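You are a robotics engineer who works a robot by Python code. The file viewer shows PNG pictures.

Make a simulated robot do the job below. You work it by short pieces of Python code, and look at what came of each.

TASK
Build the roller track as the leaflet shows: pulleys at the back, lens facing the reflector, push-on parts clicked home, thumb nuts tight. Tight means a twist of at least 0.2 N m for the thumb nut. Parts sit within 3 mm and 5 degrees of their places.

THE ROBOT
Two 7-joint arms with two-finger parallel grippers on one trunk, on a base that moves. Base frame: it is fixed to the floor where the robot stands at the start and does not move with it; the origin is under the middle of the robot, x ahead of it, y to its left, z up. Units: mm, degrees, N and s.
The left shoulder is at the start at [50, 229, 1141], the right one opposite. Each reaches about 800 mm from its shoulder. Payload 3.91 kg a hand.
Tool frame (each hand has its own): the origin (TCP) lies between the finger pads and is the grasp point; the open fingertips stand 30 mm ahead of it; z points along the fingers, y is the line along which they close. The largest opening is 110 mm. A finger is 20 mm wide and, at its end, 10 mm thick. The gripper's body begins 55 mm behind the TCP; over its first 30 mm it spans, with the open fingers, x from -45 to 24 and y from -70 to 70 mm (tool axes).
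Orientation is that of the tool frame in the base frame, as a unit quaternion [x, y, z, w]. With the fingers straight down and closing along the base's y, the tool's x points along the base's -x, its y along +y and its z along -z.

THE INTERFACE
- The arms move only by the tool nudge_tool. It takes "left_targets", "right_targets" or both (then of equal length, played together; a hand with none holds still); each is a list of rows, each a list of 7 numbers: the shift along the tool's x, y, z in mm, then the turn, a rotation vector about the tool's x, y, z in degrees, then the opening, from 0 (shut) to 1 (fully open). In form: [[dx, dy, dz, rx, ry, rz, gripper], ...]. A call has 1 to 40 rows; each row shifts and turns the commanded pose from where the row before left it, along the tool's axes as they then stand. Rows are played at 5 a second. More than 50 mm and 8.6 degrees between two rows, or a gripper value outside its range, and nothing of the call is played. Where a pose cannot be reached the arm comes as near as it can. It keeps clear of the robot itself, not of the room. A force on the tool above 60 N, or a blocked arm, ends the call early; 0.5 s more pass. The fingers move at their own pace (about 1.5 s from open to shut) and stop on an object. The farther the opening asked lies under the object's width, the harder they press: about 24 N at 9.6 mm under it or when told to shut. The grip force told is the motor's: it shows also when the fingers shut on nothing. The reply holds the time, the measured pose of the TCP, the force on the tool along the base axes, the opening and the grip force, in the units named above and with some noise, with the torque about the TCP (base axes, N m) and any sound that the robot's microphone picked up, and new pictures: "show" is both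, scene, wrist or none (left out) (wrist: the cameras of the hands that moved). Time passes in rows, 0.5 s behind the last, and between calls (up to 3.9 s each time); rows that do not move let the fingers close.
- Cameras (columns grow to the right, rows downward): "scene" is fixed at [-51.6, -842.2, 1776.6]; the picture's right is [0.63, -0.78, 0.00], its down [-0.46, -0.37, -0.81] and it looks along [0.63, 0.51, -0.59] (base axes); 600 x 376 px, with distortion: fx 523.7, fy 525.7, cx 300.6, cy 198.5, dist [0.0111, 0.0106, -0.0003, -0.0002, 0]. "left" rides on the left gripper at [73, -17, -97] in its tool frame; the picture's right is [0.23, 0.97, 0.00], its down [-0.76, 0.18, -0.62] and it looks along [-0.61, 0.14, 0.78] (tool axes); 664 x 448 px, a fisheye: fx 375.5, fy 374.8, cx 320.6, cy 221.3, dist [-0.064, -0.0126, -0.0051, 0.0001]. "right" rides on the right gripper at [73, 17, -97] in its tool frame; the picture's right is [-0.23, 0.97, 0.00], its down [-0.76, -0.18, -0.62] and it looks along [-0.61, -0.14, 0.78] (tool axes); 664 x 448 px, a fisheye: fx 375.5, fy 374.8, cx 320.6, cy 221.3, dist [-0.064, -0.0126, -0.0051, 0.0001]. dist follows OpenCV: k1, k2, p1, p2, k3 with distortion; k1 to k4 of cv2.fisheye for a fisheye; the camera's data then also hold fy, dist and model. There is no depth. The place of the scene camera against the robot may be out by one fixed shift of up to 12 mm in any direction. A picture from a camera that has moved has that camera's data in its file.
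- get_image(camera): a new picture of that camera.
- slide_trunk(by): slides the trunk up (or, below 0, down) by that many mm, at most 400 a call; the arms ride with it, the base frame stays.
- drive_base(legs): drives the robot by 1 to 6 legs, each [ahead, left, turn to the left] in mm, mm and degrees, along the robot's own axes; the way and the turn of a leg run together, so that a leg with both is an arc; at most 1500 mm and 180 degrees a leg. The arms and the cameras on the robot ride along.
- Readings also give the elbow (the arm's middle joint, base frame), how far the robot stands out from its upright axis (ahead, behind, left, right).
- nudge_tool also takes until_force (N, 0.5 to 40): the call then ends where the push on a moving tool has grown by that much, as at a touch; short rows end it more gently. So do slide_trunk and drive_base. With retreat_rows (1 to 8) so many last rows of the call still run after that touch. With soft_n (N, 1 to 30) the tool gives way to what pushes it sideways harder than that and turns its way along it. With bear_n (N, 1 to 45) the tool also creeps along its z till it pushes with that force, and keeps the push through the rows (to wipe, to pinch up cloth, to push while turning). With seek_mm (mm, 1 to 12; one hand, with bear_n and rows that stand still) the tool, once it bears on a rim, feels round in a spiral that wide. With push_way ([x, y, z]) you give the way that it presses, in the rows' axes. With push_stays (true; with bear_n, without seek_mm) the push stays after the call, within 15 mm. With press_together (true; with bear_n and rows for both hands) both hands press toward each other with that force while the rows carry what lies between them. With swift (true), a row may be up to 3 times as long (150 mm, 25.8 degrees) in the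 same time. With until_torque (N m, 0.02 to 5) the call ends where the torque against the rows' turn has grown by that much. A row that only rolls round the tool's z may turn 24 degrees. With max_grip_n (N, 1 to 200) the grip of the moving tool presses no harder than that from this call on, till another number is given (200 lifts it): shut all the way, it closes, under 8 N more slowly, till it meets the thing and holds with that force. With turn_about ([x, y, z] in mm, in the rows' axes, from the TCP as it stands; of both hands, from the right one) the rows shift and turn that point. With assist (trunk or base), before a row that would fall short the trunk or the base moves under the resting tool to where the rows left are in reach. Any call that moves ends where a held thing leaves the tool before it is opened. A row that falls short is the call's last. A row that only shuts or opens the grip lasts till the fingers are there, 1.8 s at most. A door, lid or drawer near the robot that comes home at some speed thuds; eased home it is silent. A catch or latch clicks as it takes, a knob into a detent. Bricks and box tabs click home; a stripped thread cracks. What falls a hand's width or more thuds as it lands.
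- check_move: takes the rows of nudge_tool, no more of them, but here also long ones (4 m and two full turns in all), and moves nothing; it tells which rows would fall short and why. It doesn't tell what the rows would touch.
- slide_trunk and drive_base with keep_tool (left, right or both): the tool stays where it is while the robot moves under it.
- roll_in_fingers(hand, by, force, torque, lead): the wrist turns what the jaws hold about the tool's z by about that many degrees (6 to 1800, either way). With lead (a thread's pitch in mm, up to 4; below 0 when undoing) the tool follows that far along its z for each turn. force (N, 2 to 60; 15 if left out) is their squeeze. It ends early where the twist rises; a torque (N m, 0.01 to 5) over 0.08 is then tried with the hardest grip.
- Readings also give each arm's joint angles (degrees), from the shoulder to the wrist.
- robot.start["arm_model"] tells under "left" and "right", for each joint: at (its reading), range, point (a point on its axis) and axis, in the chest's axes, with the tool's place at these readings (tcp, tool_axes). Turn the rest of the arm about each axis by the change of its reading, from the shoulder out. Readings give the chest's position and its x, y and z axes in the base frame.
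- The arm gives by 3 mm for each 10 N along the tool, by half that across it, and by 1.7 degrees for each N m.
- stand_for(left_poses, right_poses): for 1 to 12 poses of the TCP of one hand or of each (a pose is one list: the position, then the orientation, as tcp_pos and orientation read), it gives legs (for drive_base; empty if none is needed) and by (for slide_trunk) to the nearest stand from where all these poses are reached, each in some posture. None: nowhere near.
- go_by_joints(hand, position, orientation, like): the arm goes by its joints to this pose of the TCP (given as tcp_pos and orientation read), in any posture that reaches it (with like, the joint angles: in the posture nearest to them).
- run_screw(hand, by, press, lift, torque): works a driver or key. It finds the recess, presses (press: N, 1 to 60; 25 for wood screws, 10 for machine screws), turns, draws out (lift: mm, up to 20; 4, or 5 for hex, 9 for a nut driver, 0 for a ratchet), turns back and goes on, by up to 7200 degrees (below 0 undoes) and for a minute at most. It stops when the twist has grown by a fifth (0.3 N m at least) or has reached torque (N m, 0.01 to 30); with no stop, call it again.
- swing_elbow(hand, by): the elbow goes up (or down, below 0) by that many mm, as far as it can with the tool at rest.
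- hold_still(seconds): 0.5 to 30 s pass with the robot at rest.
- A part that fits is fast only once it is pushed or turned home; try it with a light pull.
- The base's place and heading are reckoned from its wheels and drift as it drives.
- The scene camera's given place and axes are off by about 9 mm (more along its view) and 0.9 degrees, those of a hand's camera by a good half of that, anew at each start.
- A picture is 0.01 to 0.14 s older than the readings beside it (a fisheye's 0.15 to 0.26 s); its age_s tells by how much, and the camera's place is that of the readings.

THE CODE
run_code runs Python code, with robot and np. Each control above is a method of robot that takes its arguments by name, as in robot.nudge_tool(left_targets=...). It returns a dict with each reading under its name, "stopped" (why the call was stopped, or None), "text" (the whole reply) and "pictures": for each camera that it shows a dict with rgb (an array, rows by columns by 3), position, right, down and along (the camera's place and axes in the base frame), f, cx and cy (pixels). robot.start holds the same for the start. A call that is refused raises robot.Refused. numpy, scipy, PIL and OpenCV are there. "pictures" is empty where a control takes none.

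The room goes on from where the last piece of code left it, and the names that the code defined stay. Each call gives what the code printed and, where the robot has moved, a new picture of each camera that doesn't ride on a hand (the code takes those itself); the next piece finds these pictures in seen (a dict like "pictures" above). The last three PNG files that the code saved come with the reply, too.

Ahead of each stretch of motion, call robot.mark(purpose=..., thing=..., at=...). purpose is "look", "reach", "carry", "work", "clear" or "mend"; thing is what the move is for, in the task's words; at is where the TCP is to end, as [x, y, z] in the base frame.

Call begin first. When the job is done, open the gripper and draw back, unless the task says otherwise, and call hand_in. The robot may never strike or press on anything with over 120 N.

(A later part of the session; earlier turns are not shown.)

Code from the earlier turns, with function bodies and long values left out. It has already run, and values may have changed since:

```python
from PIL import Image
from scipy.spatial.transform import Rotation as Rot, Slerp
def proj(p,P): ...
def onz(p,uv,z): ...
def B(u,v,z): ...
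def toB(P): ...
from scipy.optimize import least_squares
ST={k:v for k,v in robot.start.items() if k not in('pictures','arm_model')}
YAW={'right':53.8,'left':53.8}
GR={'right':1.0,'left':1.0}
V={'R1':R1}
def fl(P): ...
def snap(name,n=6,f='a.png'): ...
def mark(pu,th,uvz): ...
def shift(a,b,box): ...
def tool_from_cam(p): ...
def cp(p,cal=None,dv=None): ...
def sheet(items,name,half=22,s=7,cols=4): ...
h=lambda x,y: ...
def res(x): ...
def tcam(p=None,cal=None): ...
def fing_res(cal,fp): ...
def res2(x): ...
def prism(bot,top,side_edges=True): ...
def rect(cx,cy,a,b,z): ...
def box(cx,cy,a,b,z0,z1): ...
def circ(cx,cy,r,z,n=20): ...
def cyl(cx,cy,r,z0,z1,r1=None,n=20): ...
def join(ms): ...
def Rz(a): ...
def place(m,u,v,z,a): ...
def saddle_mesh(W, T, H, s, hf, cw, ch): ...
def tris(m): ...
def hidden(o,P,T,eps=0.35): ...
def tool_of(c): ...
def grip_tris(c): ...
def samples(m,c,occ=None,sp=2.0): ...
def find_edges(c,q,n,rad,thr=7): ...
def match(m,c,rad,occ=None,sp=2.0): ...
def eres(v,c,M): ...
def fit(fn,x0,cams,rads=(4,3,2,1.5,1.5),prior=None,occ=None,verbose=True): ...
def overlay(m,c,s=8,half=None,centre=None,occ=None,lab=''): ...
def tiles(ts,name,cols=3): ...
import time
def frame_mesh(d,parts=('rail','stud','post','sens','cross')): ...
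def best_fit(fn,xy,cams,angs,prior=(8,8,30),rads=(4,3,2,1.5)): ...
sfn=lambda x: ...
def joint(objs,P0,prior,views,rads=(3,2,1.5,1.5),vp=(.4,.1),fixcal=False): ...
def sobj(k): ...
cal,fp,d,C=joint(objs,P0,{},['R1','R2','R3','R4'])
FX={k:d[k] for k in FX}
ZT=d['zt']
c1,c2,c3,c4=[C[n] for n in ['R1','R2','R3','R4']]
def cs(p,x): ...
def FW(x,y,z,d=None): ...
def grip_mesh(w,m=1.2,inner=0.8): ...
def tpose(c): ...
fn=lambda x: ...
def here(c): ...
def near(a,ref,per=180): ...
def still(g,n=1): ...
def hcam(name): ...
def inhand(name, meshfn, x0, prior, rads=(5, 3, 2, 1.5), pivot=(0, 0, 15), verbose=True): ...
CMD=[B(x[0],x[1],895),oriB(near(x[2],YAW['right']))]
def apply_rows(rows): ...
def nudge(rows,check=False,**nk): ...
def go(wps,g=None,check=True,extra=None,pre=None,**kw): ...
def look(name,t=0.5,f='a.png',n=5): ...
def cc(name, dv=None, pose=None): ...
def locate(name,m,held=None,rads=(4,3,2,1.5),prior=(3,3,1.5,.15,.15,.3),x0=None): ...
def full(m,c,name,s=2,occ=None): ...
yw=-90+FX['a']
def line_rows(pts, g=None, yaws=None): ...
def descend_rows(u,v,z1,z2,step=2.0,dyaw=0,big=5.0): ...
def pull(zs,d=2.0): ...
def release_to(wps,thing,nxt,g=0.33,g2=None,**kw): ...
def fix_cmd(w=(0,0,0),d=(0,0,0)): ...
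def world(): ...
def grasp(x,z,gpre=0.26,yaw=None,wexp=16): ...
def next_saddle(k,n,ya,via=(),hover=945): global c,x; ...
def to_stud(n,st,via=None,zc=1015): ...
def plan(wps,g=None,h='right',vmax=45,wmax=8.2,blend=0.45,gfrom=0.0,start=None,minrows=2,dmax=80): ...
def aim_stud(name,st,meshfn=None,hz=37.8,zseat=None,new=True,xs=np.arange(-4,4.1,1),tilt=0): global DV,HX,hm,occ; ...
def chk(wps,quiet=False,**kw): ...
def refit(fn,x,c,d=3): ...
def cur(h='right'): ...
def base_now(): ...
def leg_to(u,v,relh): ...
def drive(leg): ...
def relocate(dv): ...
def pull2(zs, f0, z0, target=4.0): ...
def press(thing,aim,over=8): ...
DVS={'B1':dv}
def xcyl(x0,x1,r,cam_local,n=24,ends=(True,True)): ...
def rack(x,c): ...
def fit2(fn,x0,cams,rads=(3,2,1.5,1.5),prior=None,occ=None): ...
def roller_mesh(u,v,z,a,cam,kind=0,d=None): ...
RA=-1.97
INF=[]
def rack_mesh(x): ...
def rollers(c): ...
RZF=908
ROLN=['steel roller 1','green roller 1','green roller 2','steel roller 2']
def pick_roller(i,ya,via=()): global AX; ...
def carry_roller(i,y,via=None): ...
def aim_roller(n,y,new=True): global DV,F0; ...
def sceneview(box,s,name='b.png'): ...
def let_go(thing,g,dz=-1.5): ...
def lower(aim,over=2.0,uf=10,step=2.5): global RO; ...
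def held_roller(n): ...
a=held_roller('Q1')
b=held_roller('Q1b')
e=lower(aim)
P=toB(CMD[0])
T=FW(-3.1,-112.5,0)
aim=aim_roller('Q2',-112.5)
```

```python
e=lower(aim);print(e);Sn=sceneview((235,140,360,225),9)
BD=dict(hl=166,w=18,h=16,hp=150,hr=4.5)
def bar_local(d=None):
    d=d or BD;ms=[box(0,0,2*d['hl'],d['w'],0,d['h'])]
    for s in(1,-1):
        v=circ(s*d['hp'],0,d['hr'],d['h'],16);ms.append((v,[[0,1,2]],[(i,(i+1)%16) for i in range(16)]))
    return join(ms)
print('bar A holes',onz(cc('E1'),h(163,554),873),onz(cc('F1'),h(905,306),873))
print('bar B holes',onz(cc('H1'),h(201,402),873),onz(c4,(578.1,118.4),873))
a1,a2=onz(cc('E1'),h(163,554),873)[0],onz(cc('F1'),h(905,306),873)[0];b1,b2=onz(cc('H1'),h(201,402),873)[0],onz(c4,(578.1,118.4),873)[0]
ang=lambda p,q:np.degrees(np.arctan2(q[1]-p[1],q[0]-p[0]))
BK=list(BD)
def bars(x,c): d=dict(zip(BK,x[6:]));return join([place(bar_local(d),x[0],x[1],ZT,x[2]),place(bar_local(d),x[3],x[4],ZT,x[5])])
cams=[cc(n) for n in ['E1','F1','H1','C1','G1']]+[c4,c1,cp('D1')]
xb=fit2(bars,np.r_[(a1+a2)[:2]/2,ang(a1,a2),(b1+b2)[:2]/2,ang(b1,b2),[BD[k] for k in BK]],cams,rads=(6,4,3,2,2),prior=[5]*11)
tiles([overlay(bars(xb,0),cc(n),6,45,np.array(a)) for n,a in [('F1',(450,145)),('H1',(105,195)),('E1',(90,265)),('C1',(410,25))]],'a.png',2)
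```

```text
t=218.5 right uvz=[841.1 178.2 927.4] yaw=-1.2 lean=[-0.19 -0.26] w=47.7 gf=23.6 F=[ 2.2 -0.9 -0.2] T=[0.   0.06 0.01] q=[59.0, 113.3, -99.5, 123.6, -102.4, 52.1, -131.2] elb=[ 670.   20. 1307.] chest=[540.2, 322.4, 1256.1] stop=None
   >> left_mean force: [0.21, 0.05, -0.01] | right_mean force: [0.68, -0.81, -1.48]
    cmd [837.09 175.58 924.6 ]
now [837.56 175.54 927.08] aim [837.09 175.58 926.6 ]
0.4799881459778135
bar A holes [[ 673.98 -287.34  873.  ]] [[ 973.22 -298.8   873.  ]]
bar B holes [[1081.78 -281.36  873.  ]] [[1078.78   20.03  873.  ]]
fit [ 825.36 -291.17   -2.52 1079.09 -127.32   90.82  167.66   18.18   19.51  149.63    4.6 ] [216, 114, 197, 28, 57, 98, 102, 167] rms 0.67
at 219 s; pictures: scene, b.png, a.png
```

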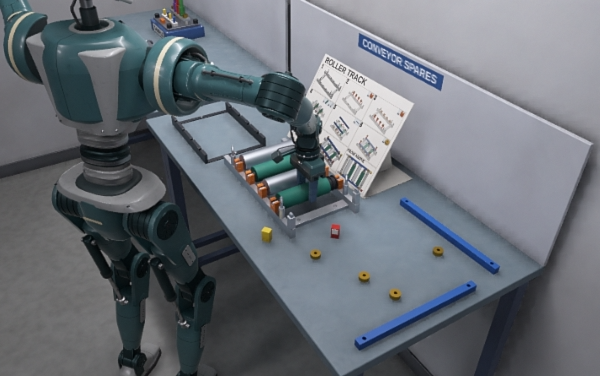

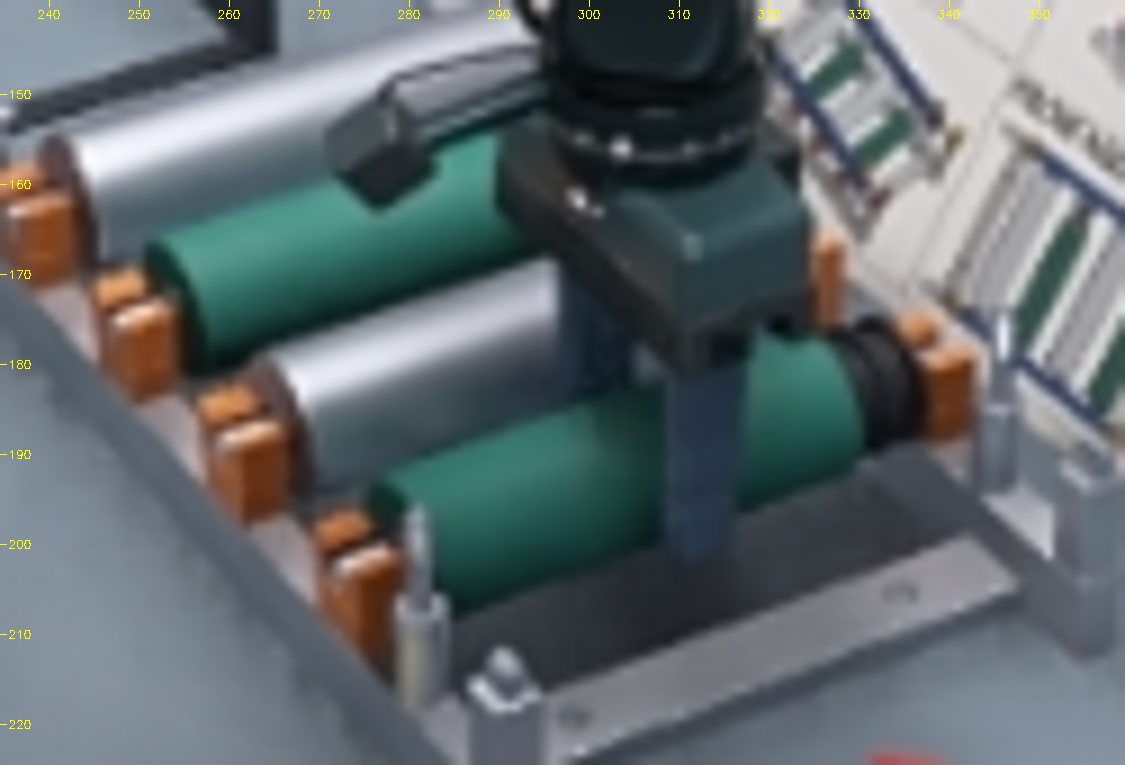

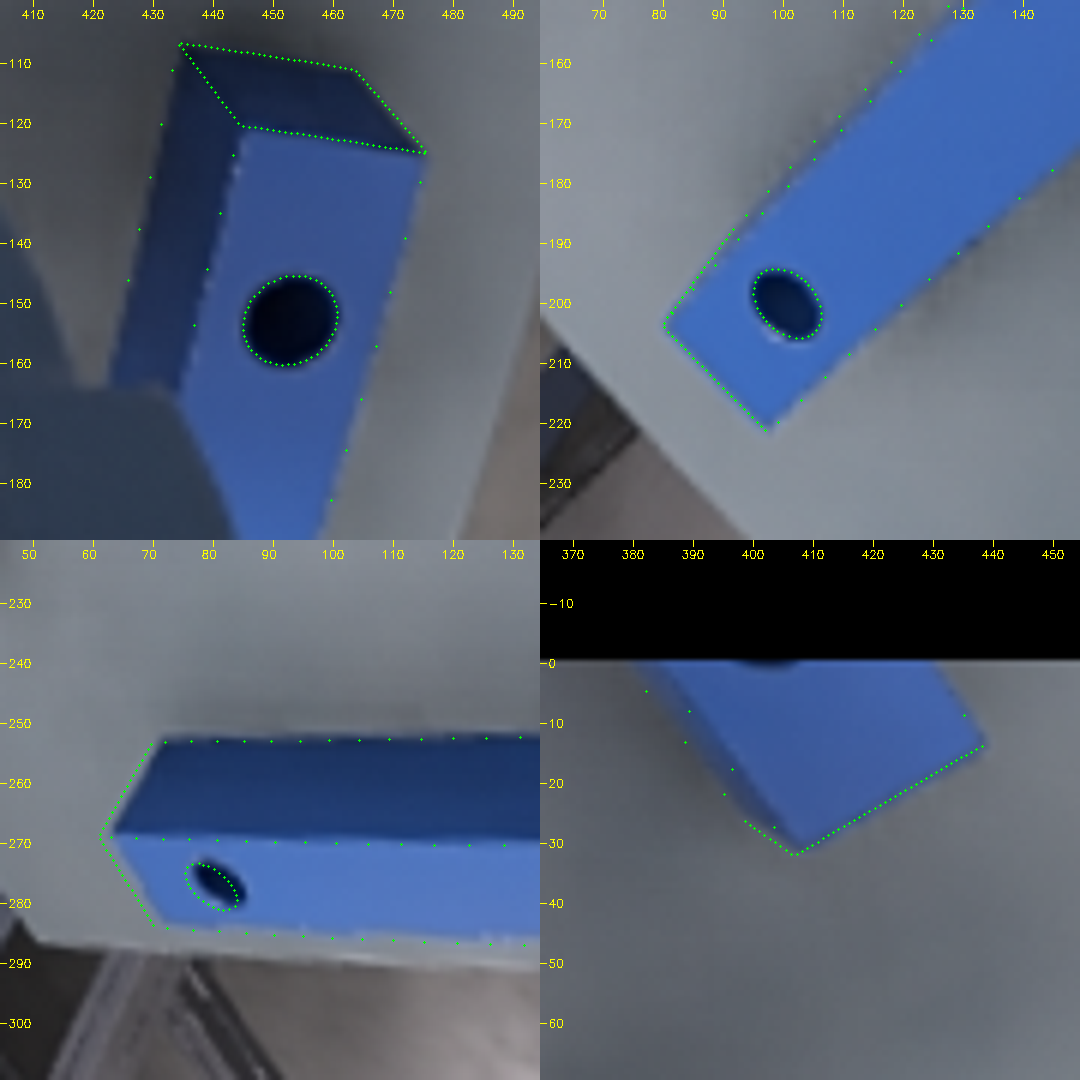

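```python
ND=dict(nr=15,nh=14,nhr=4)
def nut_local(d=None):
    d=d or ND;v=circ(0,0,d['nhr'],d['nh'],12);return join([cyl(0,0,d['nr'],0,d['nh'],n=24),(v,[[0,1,2]],[(i,(i+1)%12) for i in range(12)])])
for n in ['R1','R2','R3','R4','D1','D2']:
    cq=C[n] if n in C else cp(n);V[n]['cmd']=here(cq)
NUT=[onz(c4,h(474,524),871)[0][:2],onz(cc('E1'),h(278,113),871)[0][:2],onz(cc('E1'),h(437,371),871)[0][:2],onz(cc('E1'),h(1099,166),871)[0][:2]];print(NUT)
def joint2(fn,P0,prior,views,rads=(4,3,2,1.5),vp=(1.2,1.2,1.0,.15,.15,.2),occs={},dv0={}):
    keys=list(P0);nv=len(views);x0=np.r_[np.zeros(6*nv),[P0[k] for k in keys]];x=x0.copy();pr=np.r_[np.tile(vp,nv),[prior.get(k,5.) for k in keys]]
    for i,n in enumerate(views):
        if n in dv0: x[6*i:6*i+6]=dv0[n];x0[6*i:6*i+2]=dv0[n][:2];x0[6*i+5]=dv0[n][5]
    un=lambda x:([cc(n,x[6*i:6*i+6]) for i,n in enumerate(views)],dict(zip(keys,x[6*nv:])))
    for rad in rads:
        Cs,d=un(x);m=fn(d);Ms=[match(m,c,rad,occs.get(n),sp=2.5) for n,c in zip(views,Cs)]
        def f(y):
            Cs,d=un(y);v=fn(d)[0];e=np.concatenate([eres(v,c,M)/.5 for c,M in zip(Cs,Ms)]);return np.r_[np.sign(e)*np.sqrt(np.log1p(e*e))*.5,(y-x0)/pr]
        s=least_squares(f,x,max_nfev=6);x=s.x
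    Cs,d=un(x);v=fn(d)[0]
    for i,(n,c,M) in enumerate(zip(views,Cs,Ms)):
        e=eres(v,c,M);print('  ',n,x[6*i:6*i+6],len(e),'rms %.2f'%np.sqrt(np.mean(e*e)) if len(e) else '')
    print({k:round(float(d[k]),2) for k in keys});return d,dict(zip(views,Cs))
PM=dict(Au=xb[0],Av=xb[1],Aa=xb[2],Bu=xb[3],Bv=xb[4],Ba=xb[5],hl=168,w=18,h=19,hp=150,hr=4.6,**ND)
for i in range(4): PM[f'n{i}u'],PM[f'n{i}v']=NUT[i]
def parts_mesh(d,barsl='AB',nuts=range(4)):
    return join([place(bar_local(d),d[k+'u'],d[k+'v'],ZT,d[k+'a']) for k in barsl]+[place(nut_local(d),d[f'n{i}u'],d[f'n{i}v'],ZT,0) for i in nuts])
t0=time.time();PM,CP=joint2(parts_mesh,PM,{'hp':.1},['E1','F1','H1','C1','G1','D1','D2','R4','R1','R2'],rads=(6,4,3,2,1.5));print(time.time()-t0)
full(parts_mesh(PM),CP['E1'],'a.png');full(parts_mesh(PM),CP['H1'],'b.png');
```

```text
[array([739.79, -10.12]), array([ 796.62, -136.77]), array([ 821.94, -220.04]), array([1011.27, -168.68])]
   E1 [-0.47  0.54  0.43 -0.24  0.03  0.08] 431 rms 0.28
   F1 [ 1.1  -0.   -0.81 -0.03 -0.02  0.21] 195 rms 0.39
   H1 [-0.82 -0.99 -0.75  0.08 -0.05  0.11] 227 rms 0.23
   C1 [ 1.16  0.21 -0.6  -0.03 -0.01  0.1 ] 148 rms 0.29
   G1 [ 0.11 -0.57 -0.13 -0.02  0.01 -0.02] 58 rms 0.22
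   D1 [-1.6  -0.72 -0.43  0.1  -0.01 -0.05] 314 rms 0.24
   D2 [-1.59  0.69  1.32  0.06 -0.05 -0.02] 246 rms 0.23
   R4 [ 0.84  0.24 -0.23  0.04 -0.04  0.02] 131 rms 0.22
   R1 [ 0.4   0.5   0.44  0.02 -0.05 -0.01] 110 rms 0.20
   R2 [ 0.77 -0.05  0.14 -0.01 -0.08  0.03] 172 rms 0.28
{'Au': 826.7, 'Av': -291.19, 'Aa': -2.46, 'Bu': 1078.98, 'Bv': -127.15, 'Ba': 90.64, 'hl': 167.78, 'w': 17.86, 'h': 19.5, 'hp': 150.0, 'hr': 4.54, 'nr': 13.3, 'nh': 14.89, 'nhr': 4.25, 'n0u': 742.21, 'n0v': -8.76, 'n1u': 796.31, 'n1v': -136.69, 'n2u': 821.35, 'n2v': -219.85, 'n3u': 1010.32, 'n3v': -167.93}
4.070444822311401
at 219 s; pictures: a.png, b.png
```

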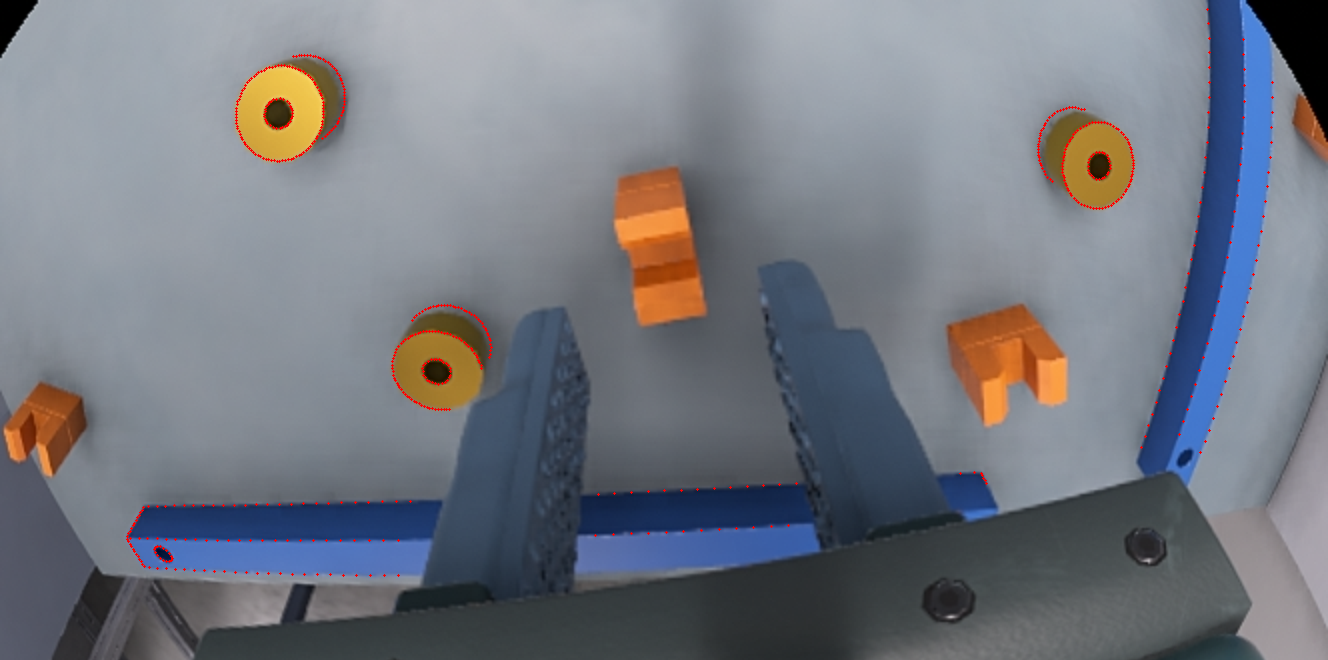

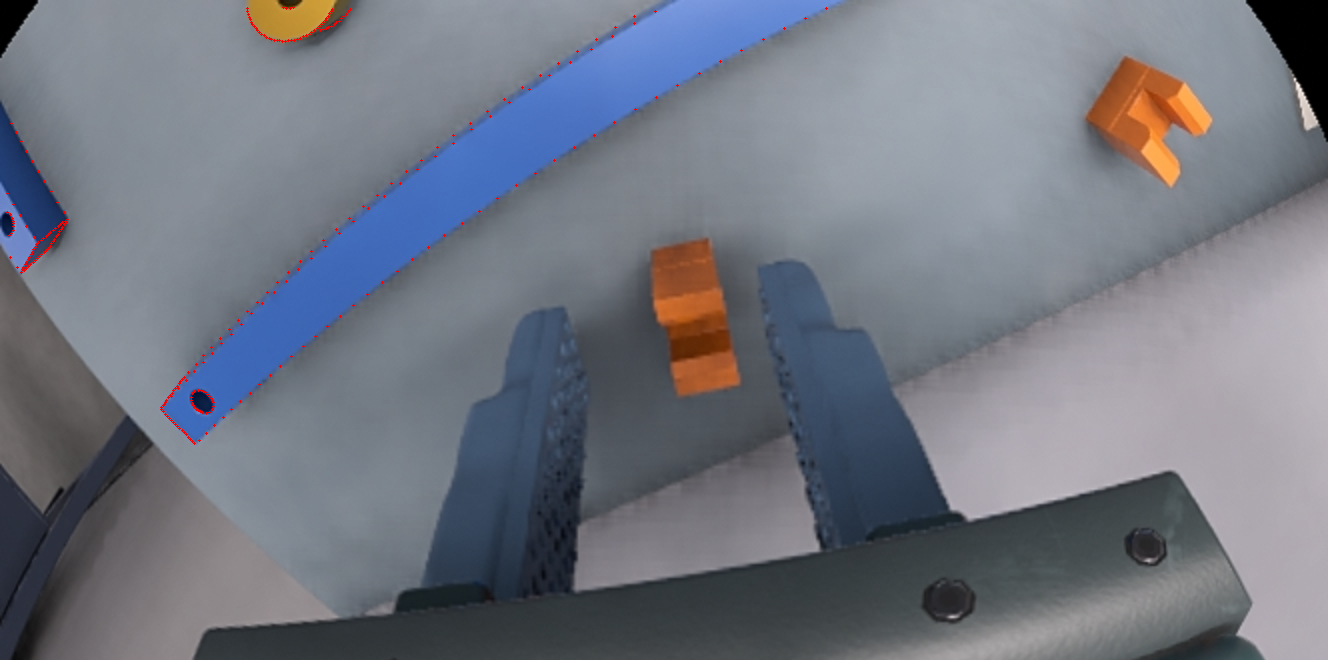

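```python
def nut_local(d=None):
    d=d or PM;v=circ(0,0,d['nhr'],d['nh'],12);return join([cyl(0,0,d['nr'],d['nz'],d['nh'],n=24),(v,[[0,1,2]],[(i,(i+1)%12) for i in range(12)])])
PM['nz']=4.5;PVIEWS=['E1','F1','H1','C1','G1','D1','D2','R4','R1','R2']
PM,CP=joint2(parts_mesh,PM,{'hp':.1},PVIEWS,rads=(5,3,2,1.5))
INF.append((-112.5,1));P=let_go(ROLN[2],0.56,dz=-2);fix_cmd((-.1,.1,0))
go([(P[0],P[1],975,YAW['right']),(P[0]+30,P[1],1015,-30)],dmax=15)
mark('reach','blue bar 1',(PM['Bu'],PM['Bv'],891))
drive(leg_to(398,176,34))
yb=PM['Ba']-180
go([(PM['Bu'],PM['Bv']-25,990,yb)],g=0.36)
c=look('BB1');dv,c,_=locate('BB1',parts_mesh(PM),rads=(14,10,7,4,3,2,1.5),prior=(15,15,1.5,.15,.15,1.5));full(parts_mesh(PM),c,'a.png');DVS['BB1']=dv
```

```text
E1 [-0.41  0.59  0.41 -0.25  0.04  0.06] 468 rms 0.25
   F1 [ 1.07  0.   -0.78 -0.02 -0.02  0.21] 208 rms 0.39
   H1 [-0.84 -1.   -0.74  0.08 -0.05  0.1 ] 226 rms 0.23
   C1 [ 1.23  0.31 -0.5  -0.02 -0.01  0.07] 158 rms 0.13
   G1 [ 0.11 -0.55 -0.12 -0.02  0.01 -0.03] 58 rms 0.23
   D1 [-1.52 -0.71 -0.48  0.09 -0.02 -0.04] 352 rms 0.21
   D2 [-1.51  0.65  1.27  0.06 -0.05 -0.04] 282 rms 0.24
   R4 [ 0.94  0.21 -0.39  0.05 -0.05  0.01] 140 rms 0.21
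   R1 [ 0.45  0.48  0.41  0.03 -0.05 -0.01] 106 rms 0.19
   R2 [ 0.45 -0.02  0.35 -0.   -0.06  0.05] 173 rms 0.30
{'Au': 826.67, 'Av': -291.15, 'Aa': -2.47, 'Bu': 1078.97, 'Bv': -127.13, 'Ba': 90.63, 'hl': 167.78, 'w': 17.85, 'h': 19.51, 'hp': 150.01, 'hr': 4.54, 'nr': 13.29, 'nh': 14.95, 'nhr': 4.24, 'n0u': 742.52, 'n0v': -8.58, 'n1u': 796.43, 'n1v': -136.64, 'n2u': 821.44, 'n2v': -219.74, 'n3u': 1010.28, 'n3v': -167.92, 'nz': 4.09}
t=219.3 right uvz=[841.  178.7 927.5] yaw=-1.2 lean=[-0.19 -0.26] w=62.0 gf=0.0 F=[-0.4  0.6  0.7] T=[-0.02 -0.02  0.02] q=[59.0, 113.4, -99.3, 123.7, -102.3, 52.2, -131.3] elb=[ 669.   24. 1310.] chest=[540.1, 322.6, 1256.1] stop=None
    cmd [837.09 175.58 926.6 ]
t=221.8 right uvz=[ 870.3  178.9 1015.7] yaw=-29.2 lean=[ 0.09 -0.24] w=62.0 gf=0.1 F=[ 0.3 -0.7  0.6] T=[ 0.03  0.02 -0.02] q=[62.8, 118.7, -83.7, 123.9, -89.2, 68.3, -111.0] elb=[ 645.   20. 1320.] chest=[540.1, 322.6, 1255.9] stop=None
    cmd [ 867.09  175.58 1015.  ]
t=225.1 right uvz=[ 851.2 -120.1 1016.9] yaw=-29.4 lean=[ 0.09 -0.24] w=62.0 gf=0.1 F=[-0.  -0.5  0.4] T=[ 0.02 -0.    0.03] q=[62.8, 118.6, -83.7, 123.8, -89.2, 68.2, -111.0] elb=[ 624. -281. 1317.] chest=[430.9, 44.7, 1255.0] stop=None
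   >> left_mean force: [-0.15, 0.22, -0.63] | right_mean force: [0.44, -0.06, -0.27]
   base [398.24 179.06  34.  ] cmd [ 852.46 -121.   1015.  ] stopped None
t=227.5 right uvz=[1079.2 -150.6  992.1] yaw=-89.0 lean=[ 0.03 -0.16] w=39.9 gf=0.1 F=[0.4 0.3 0. ] T=[ 0.    0.03 -0.04] q=[63.9, 80.6, -72.6, 61.1, -89.8, 80.8, -77.2] elb=[ 787. -202. 1228.] chest=[431.0, 44.6, 1255.0] stop=None
    cmd [1078.97 -152.13  990.  ]
locate [-3.45 -1.31  0.91 -0.2  -0.    0.04] sd [0.15 0.26 0.34 0.08 0.06 0.05] n 498 / 498 rms 0.24 good 0.93
at 228 s; pictures: scene, a.png
```

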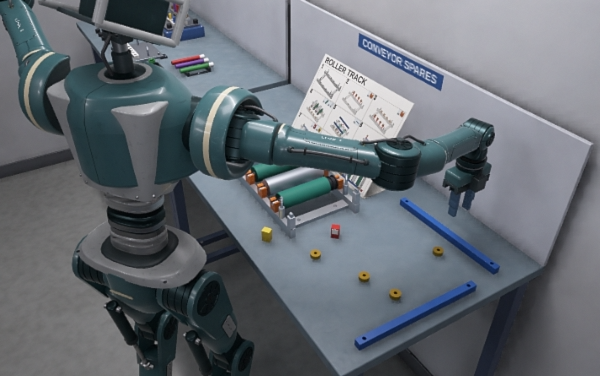

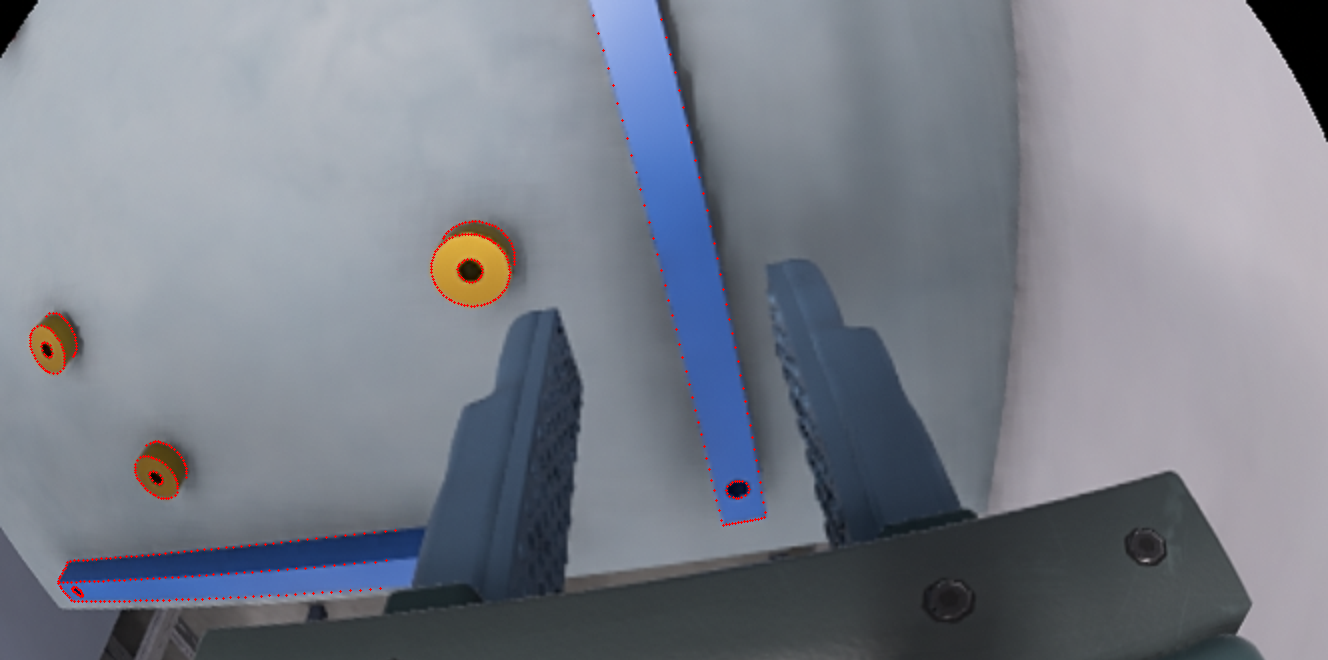

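```python
fix_cmd((-.1,0,0),(dv[0],dv[1],.9))
def bar_in_hand(n,x0=0):
    q=tcam(n)
    def fn(x,c):
        v,f,e=bar_local(PM);v=v*[1,-1,-1];return v@Rot.from_euler('yz',x[2:4],degrees=True).as_matrix().T+[x0,x[0],x[1]],f,e
    x=fit2(fn,[0,34,0,0],[q],rads=(6,3,2,1.5),prior=[1,1,1,1]);return x,fn(x,q)
def pick_bar(k,ya,rest):
    global BX
    u,v=PM[k+'u'],PM[k+'v']
    go([(u,v,930,ya),(u,v,891,ya)],g=0.3,vmax=30,dmax=20)
    r=nudge(still(0,2));assert abs(r['right_grip_width']-18)<2
    n='BG'+k;c=look(n,0);hb,hm=bar_in_hand(n)
    W=parts_mesh(PM,rest);dv,c,occ=locate(n,W,hm,rads=(7,5,3,2,1.5));DVS[n]=dv;full(join([W,occ]),c,'a.png')
    P,Rt=tool_of(c);BX=Rt.T@(np.array([u,v,ZT])-P);print('bar in hand',BX)
pick_bar('B',yb,'A')
```

```text
t=229.8 right uvz=[1082.2 -122.3  892.2] yaw=-89.0 lean=[ 0.05 -0.32] w=32.9 gf=0.0 F=[ 0.7 -0.4 -0.6] T=[0.   0.   0.01] q=[57.2, 71.5, -79.6, 53.0, -85.6, 67.3, -77.5] elb=[ 809. -171. 1197.] chest=[430.9, 44.6, 1255.4] stop=None
    cmd [1078.97 -127.13  891.  ]
t=230.8 right uvz=[1082.3 -122.6  892.4] yaw=-89.0 lean=[ 0.05 -0.32] w=17.5 gf=23.5 F=[0.6 0.4 0.4] T=[0.01 0.   0.  ] q=[57.2, 71.5, -79.6, 52.9, -85.6, 67.4, -77.5] elb=[ 809. -171. 1197.] chest=[430.9, 44.6, 1255.4] stop=None
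   >> left_mean force: [0.08, 0.1, 0.17] | right_mean force: [0.3, -0.16, 0.09]
    cmd [1078.97 -127.13  891.  ]
fit [ 0.16 33.74 -1.18 -0.09] [30] rms 0.48
locate [-0.03  0.11 -0.07 -0.04  0.05  0.11] sd [0.36 0.55 0.66 0.14 0.1  0.08] n 240 / 242 rms 0.23 good 0.93
bar in hand [-0.09  0.06 33.97]
at 231 s; pictures: scene, a.png
```

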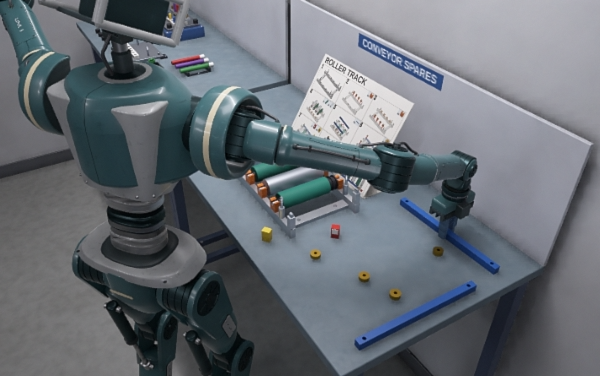

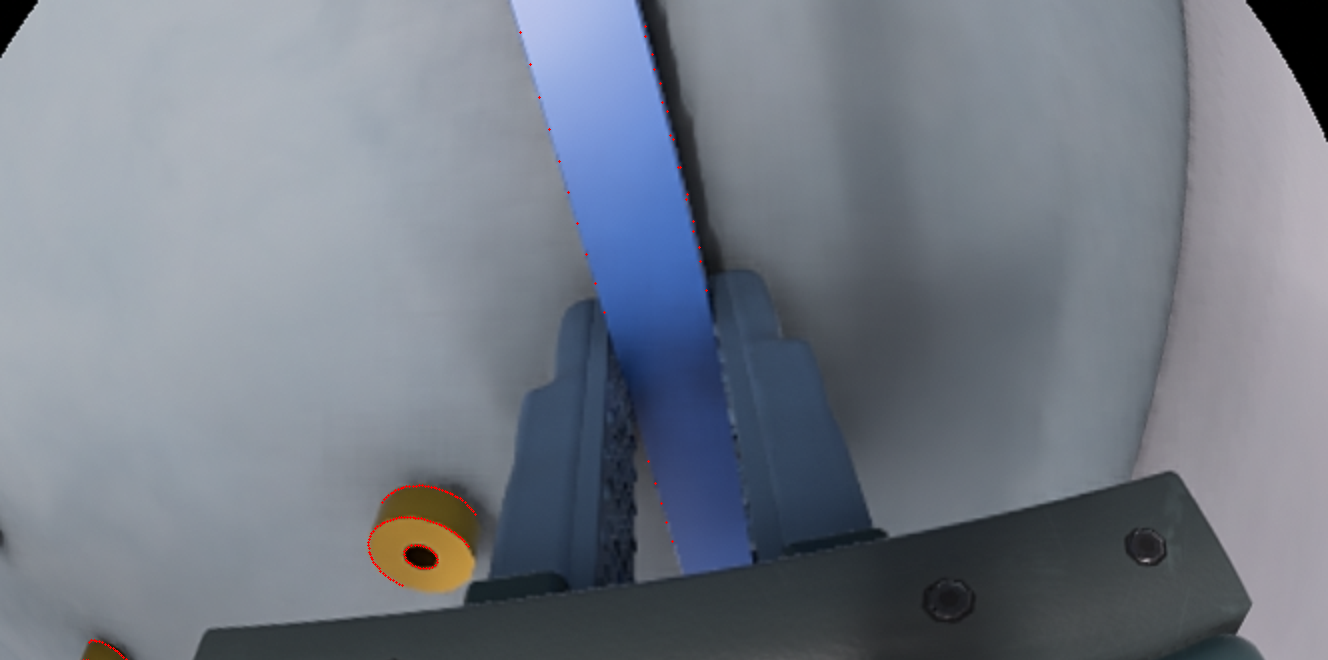

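```python
def samples(m,c,occ=None,sp=2.0):
    v,f,E=m;E=np.array(E);uv=proj(c,v);Lp=np.linalg.norm(uv[E[:,0]]-uv[E[:,1]],axis=1)
    ia=[];ib=[];t=[]
    for (a,b),l in zip(E,Lp):
        n=int(min(max(round(l/sp),1),40 if l<150 else max(60,l/6)));tt=(np.arange(n)+.5)/n
        ia+=[a]*n;ib+=[b]*n;t+=list(tt)
    ia,ib,t=np.array(ia),np.array(ib),np.array(t)[:,None]
    P=v[ia]*(1-t)+v[ib]*t;q=proj(c,P);H,W=c['rgb'].shape[:2]
    ok=(q[:,0]>3)&(q[:,0]<W-4)&(q[:,1]>3)&(q[:,1]<H-4)&((P-c['position'])@c['along']>5)
    if c['model']=='fisheye': ok&=np.hypot(q[:,0]-c['cx'],q[:,1]-c['cy'])<365;ok&=((P-c['position'])@c['along'])>.4*np.linalg.norm(P-c['position'],axis=1)
    ia,ib,t,P,q=ia[ok],ib[ok],t[ok],P[ok],q[ok]
    if len(P)==0: return ia,ib,t,q,q
    T=[tris(m)]+([grip_tris(c)] if 'w' in c else [])+([tris(occ)] if occ else [])
    ok=~hidden(c['position'],P,np.vstack(T))
    ia,ib,t,P,q=ia[ok],ib[ok],t[ok],P[ok],q[ok]
    if len(P)==0: return ia,ib,t,q,q
    d=v[ib]-v[ia];d/=np.linalg.norm(d,axis=1)[:,None]+1e-9;g=proj(c,P+.2*d)-q;g/=np.linalg.norm(g,axis=1)[:,None]+1e-12
    return ia,ib,t,q,np.c_[-g[:,1],g[:,0]]
def aim_bar(n,side,ref,new=True):
    global DV,F0,T0
    c=look(n) if new else cc(n)
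    F0=ST['right_mean force'];T0=toB(ST['right_torque']);print('load',F0,T0)
    h0,_=bar_in_hand(ref,BX[0]);hb,hm=bar_in_hand(n,BX[0])
    W=join([world()]+rollers(c));dv,c,occ=locate(n,W,hm,rads=(8,6,4,3,2,1.5));DV=dv;full(join([W,occ]),c,'a.png')
    P,Rt=tool_of(c);C0=P+Rt@np.array([BX[0],hb[0],BX[2]]);a=np.degrees(np.arctan2(Rt[1,1],Rt[0,1]))-hb[3]
    T=FW(104*side,0,FX['pz']);Pc=toB(CMD[0]);aim=np.r_[Pc+T-C0,near(FX['a']-a,0,90)];print('aim',aim,'shift',(T-C0)[:2]);return aim
T=FW(104,0,0);P=toB(CMD[0]);mark('carry','blue bar 1 onto the back posts',(T[0],T[1],953))
go([(P[0],P[1],960,yb),(960,-110,1015,yw),(T[0],T[1],1018,yw),(T[0],T[1],995,yw)],dmax=50,vmax=40)
aim=aim_bar('BP1',1,'BGB');Sn=sceneview((270,110,380,200),10)
```

```text
t=234.6 right uvz=[947.8 287.7 996. ] yaw=-91.4 lean=[0.32 0.05] w=17.5 gf=23.8 F=[ 1.   0.5 -1.9] T=[ 0.02 -0.03 -0.01] q=[72.1, 39.5, -75.6, 85.7, -104.2, 91.5, -10.4] elb=[ 865.   -1. 1180.] chest=[430.7, 44.1, 1254.4] stop=None
    cmd [948.22 285.3  995.  ]
load [-0.09, 0.22, -1.43] [-0.01  0.02 -0.01]
fit [ 0.22 33.4  -1.12 -0.07] [48] rms 0.51
fit [ 0.8  29.94  0.8   0.23] [56] rms 0.38
locate [-1.78 -0.05  0.1   0.19 -0.31  0.22] sd [0.1  0.18 0.21 0.08 0.06 0.04] n 653 / 708 rms 0.35 good 0.76
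aim [949.01 285.35 952.89   0.02] shift [0.79 0.05]
at 235 s; pictures: scene, a.png, b.png
```

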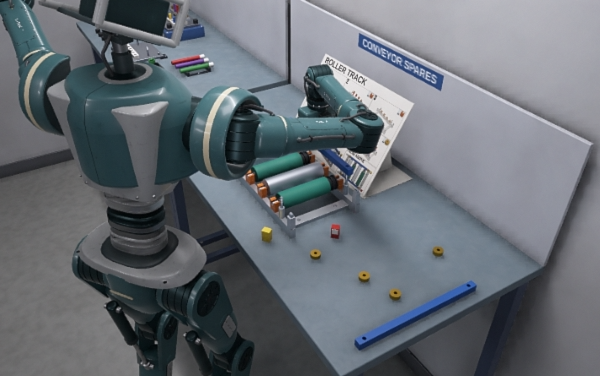

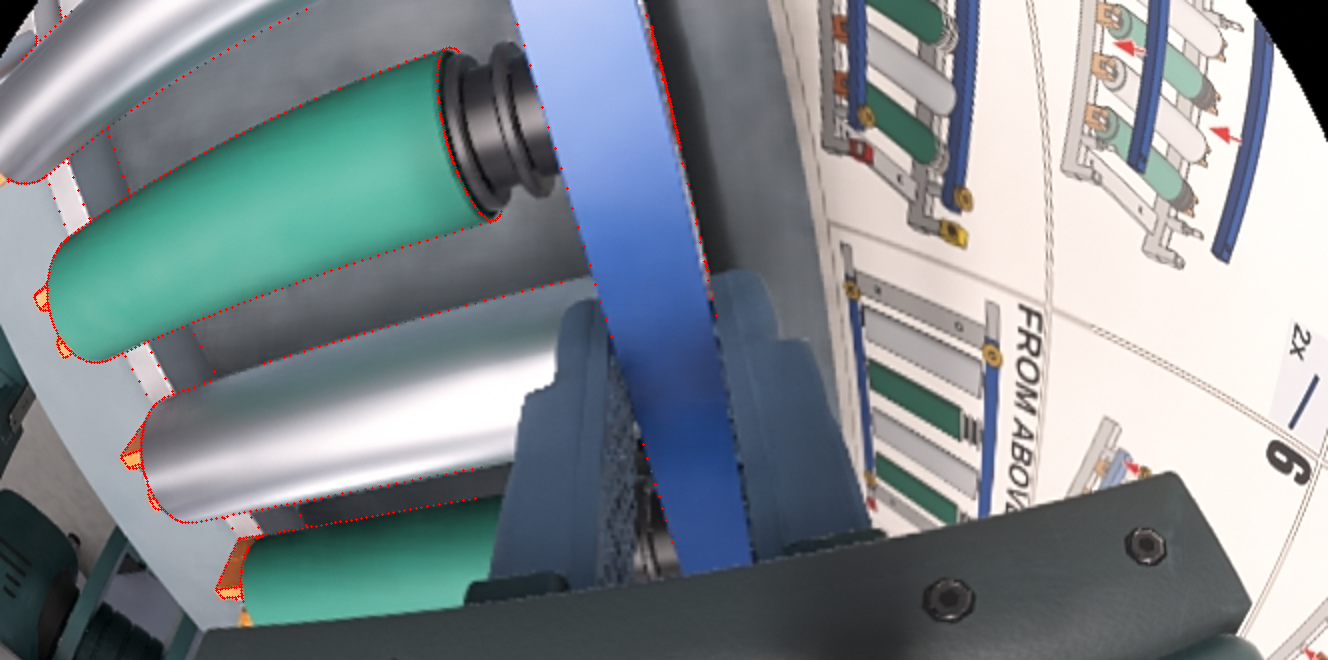

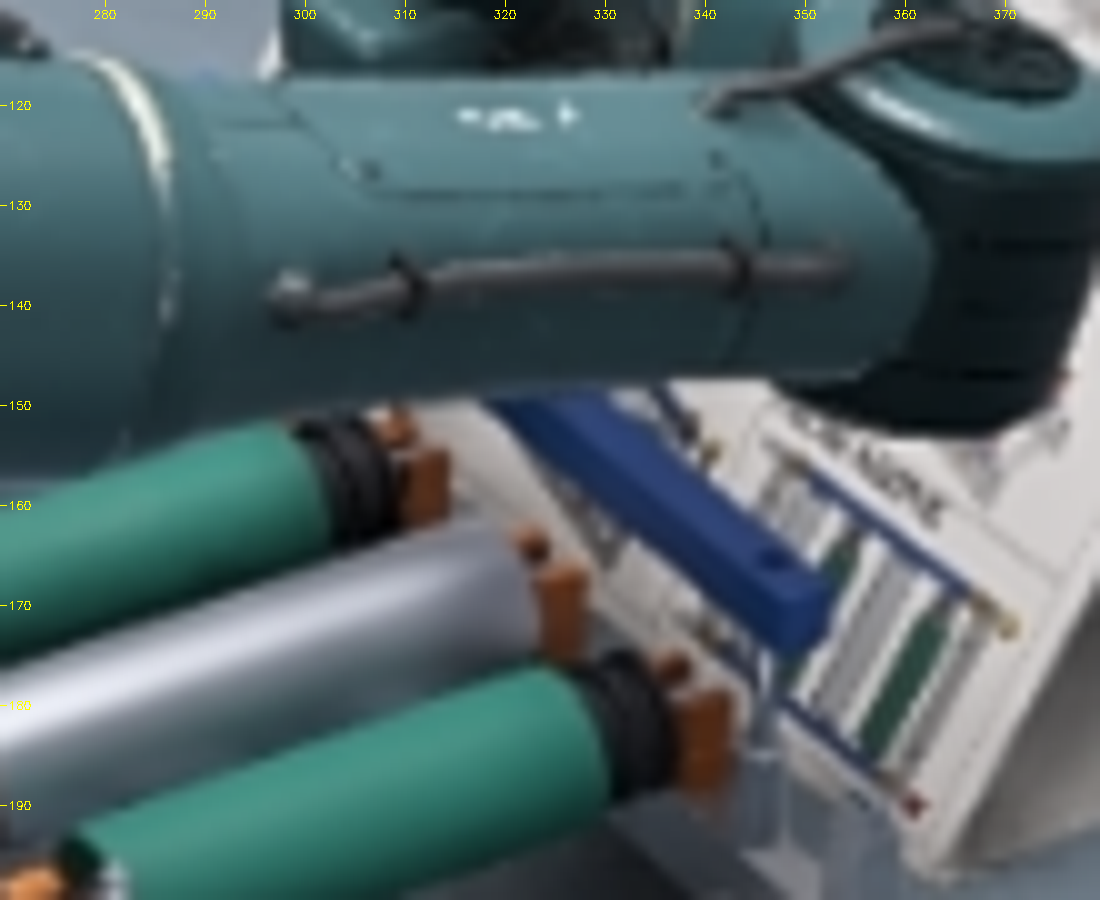

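```python
def blue_edges(n,rows=(10,40,70,100,125,250,275)):
    im=V[n]['rgb'].astype(float);out=[]
    for y in rows:
        s=im[y-1:y+2].mean(0);b=s[:,2]-s[:,0];cx=int(290+y*.25);e=[]
        for dirn in(-1,1):
            x=cx
            while b[x]>40 and abs(x-cx)<60: x+=dirn
            hi=b[x-4*dirn];lo=b[x+2*dirn];th=(hi+lo)/2;x-=4*dirn
            while b[x+dirn]>th and abs(x-cx)<62: x+=dirn
            e.append(x+dirn*(b[x]-th)/(b[x]-b[x+dirn]))
        out.append(e)
    return np.array(out)
def bar_pose(n,rows=(10,25,40,55,70,85,100,115,125)):
    e=blue_edges(n,rows);q=tcam(n);z=BX[2]-PM['h'];a=onz(q,np.c_[e[:,0],rows],z);b=onz(q,np.c_[e[:,1],rows],z)
    pa=np.polyfit(a[:,0],a[:,1],1);pb=np.polyfit(b[:,0],b[:,1],1);print(n,'y',(pa[1]+pb[1])/2,'yaw',np.degrees((pa[0]+pb[0])/2),'width',pb[1]-pa[1],'taper',np.degrees(pb[0]-pa[0]));return (pa[1]+pb[1])/2,np.degrees((pa[0]+pb[0])/2)
print(np.c_[blue_edges('BGB'),blue_edges('BP1')]);bar_pose('BGB');bar_pose('BP1')
def aim_bar(n,side,new=True):
    global DV,F0,T0
    c=look(n) if new else cc(n)
    F0=ST['right_mean force'];T0=toB(ST['right_torque']);print('load',F0,T0);bar_pose(n)
    v,f,e=bar_local(dict(PM,w=19.5));hm=(v*[1,-1,-1]+[BX[0],0,BX[2]],f,[(0,1)])
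    W=join([world()]+rollers(c));dv,c,occ=locate(n,W,hm,rads=(8,6,4,3,2,1.5));DV=dv;full(W,c,'a.png',occ=occ)
    P,Rt=tool_of(c);C0=P+Rt@np.array([BX[0],0.1,BX[2]]);a=np.degrees(np.arctan2(Rt[1,1],Rt[0,1]))
    T=FW(104*side,0,FX['pz']);Pc=toB(CMD[0]);aim=np.r_[Pc+T-C0,near(FX['a']-a,0,90)];print('aim',aim,'shift',(T-C0)[:2]);return aim
aim=aim_bar('BP1',1,new=False)
# the frame's own edges only (rollers have end play)
c=cc('BP1',DV);P,Rt=tool_of(c);v,f,e=bar_local(dict(PM,w=19.5));hm=(v*[1,-1,-1]+[BX[0],0,BX[2]],f,[(0,1)]);ro=join(rollers(c));hm2=join([hm,((ro[0]-P)@Rt,ro[1],ro[2])])
locate('BP1',world(),hm2,rads=(3,2,1.5),x0=DV);
```

```text
[[256.51 321.08 256.97 321.27]
 [265.73 328.81 265.54 329.23]
 [275.2  335.92 274.97 336.08]
 [284.36 342.64 284.26 342.96]
 [291.86 348.77 292.04 348.4 ]
 [330.12 370.77 329.68 370.67]
 [337.59 374.81 337.7  374.82]]
BGB y 0.08904893115578094 yaw -0.0071924523322788045 width 17.658508739782874 taper 0.6160139439265812
BP1 y 0.01876790375010895 yaw 0.08246504926309502 width 17.693860594745125 taper 0.61876663489076
load [-0.09, 0.22, -1.43] [-0.01  0.02 -0.01]
BP1 y 0.01876790375010895 yaw 0.08246504926309502 width 17.693860594745125 taper 0.61876663489076
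locate [-1.77 -0.04  0.08  0.19 -0.31  0.22] sd [0.1  0.18 0.21 0.08 0.06 0.04] n 655 / 707 rms 0.36 good 0.76
aim [949.71 285.32 952.91  -0.22] shift [1.49 0.02]
locate [-1.21  0.67 -0.8   0.06 -0.07  0.31] sd [0.25 0.61 0.5  0.11 0.13 0.12] n 202 / 210 rms 0.37 good 0.73
at 235 s; pictures: a.png
```

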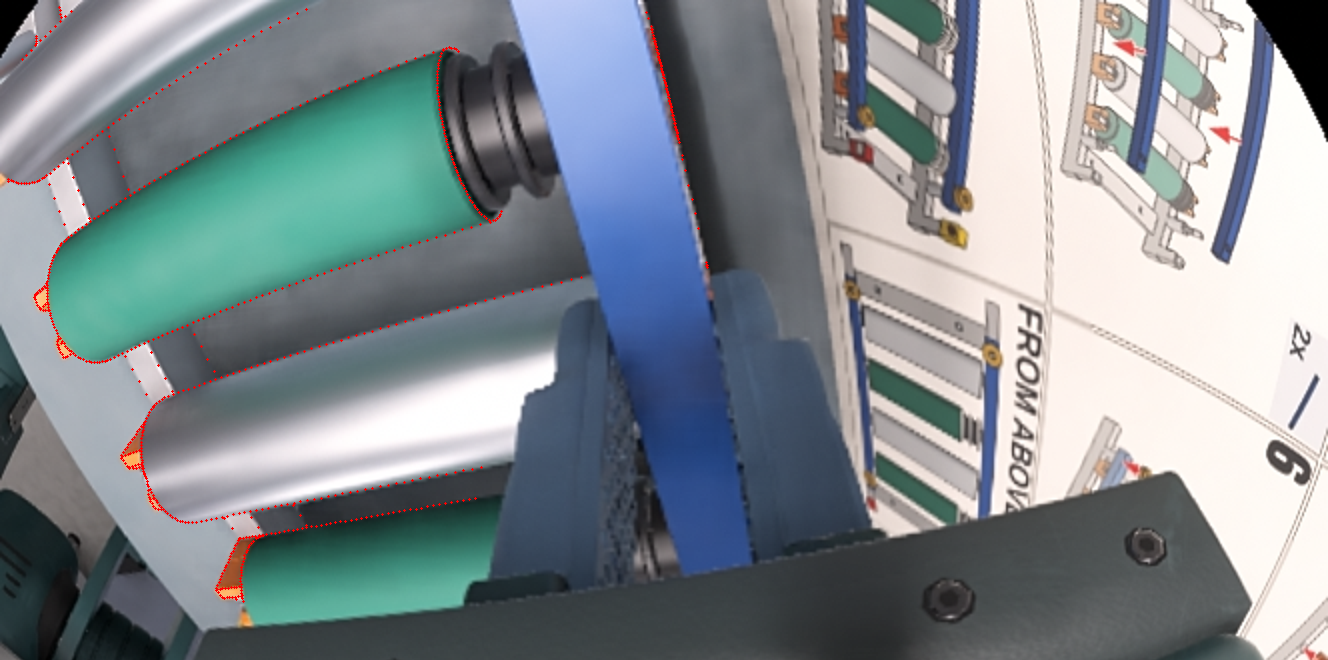

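```python
aim+=[-.2,-.2,.3,0]
def bar_enter(aim,depth=4.5):
    P=toB(CMD[0]);z=aim[2]+(FX['tz']-FX['pz'])-depth
    r=nudge(descend_rows(aim[0],aim[1],P[2]-4,z,step=2.0,dyaw=aim[3],big=1.0)+still(0,2),until_force=4)
    f=np.array(r['right_mean force'])-F0;t=toB(r['right_torque'])-T0;print('dF',toB(f),'dT',t);return not r['stopped'] and f[2]<1 and abs(t[0])<.12
ok=bar_enter(aim);print(ok)
```

```text
t=237.5 right uvz=[947.1 287.5 983.6] yaw=-91.6 lean=[0.14 0.18] w=17.5 gf=23.9 F=[ 0.1 -0.1 -1.1] T=[0.01 0.01 0.  ] q=[71.0, 39.3, -76.1, 84.8, -104.9, 90.1, -11.0] elb=[ 867.    0. 1171.] chest=[430.7, 44.2, 1254.4] stop=None
   >> left_mean force: [0.02, -0.14, 0.12] | right_mean force: [0.01, 0.32, -1.11]
    cmd [949.51 285.12 982.56]
dF [0.06 0.13 0.32] dT [ 0.01 -0.01  0.01]
True
at 238 s; pictures: scene
```

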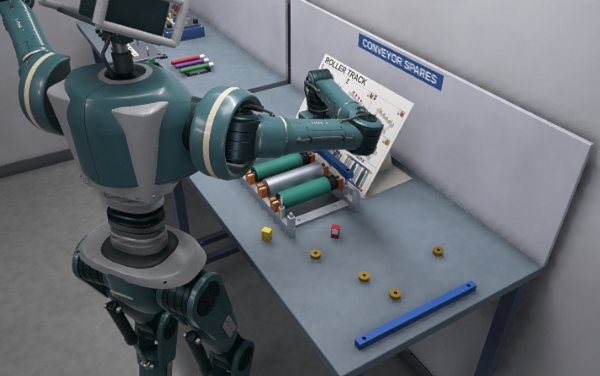

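```python
aim[3]=0;e=lower(aim,over=2.5,uf=10,step=3);print(e);Sn=sceneview((270,130,380,220),10)
look('BP1b',0);bar_pose('BP1b');
```

```text
t=240.3 right uvz=[948.9 287.6 954.2] yaw=-91.6 lean=[ 0.25 -0.04] w=17.5 gf=24.0 F=[ 0.7 -0.7  1.7] T=[-0.13  0.01  0.01] q=[68.4, 38.4, -77.2, 82.8, -106.7, 87.0, -11.8] elb=[ 860.    2. 1164.] chest=[430.4, 44.2, 1254.4] stop=None
   >> left_mean force: [-0.06, -0.4, -0.13] | right_mean force: [0.03, -0.37, 2.22]
    cmd [949.51 285.12 950.71]
now [951.37 285.22 953.16] aim [949.51 285.12 953.21]
-0.04705526872180599
BP1b y 0.06747885295543199 yaw 0.30557482189994434 width 17.82055189730583 taper 0.5722972625579863
at 240 s; pictures: scene, b.png, a.png
```

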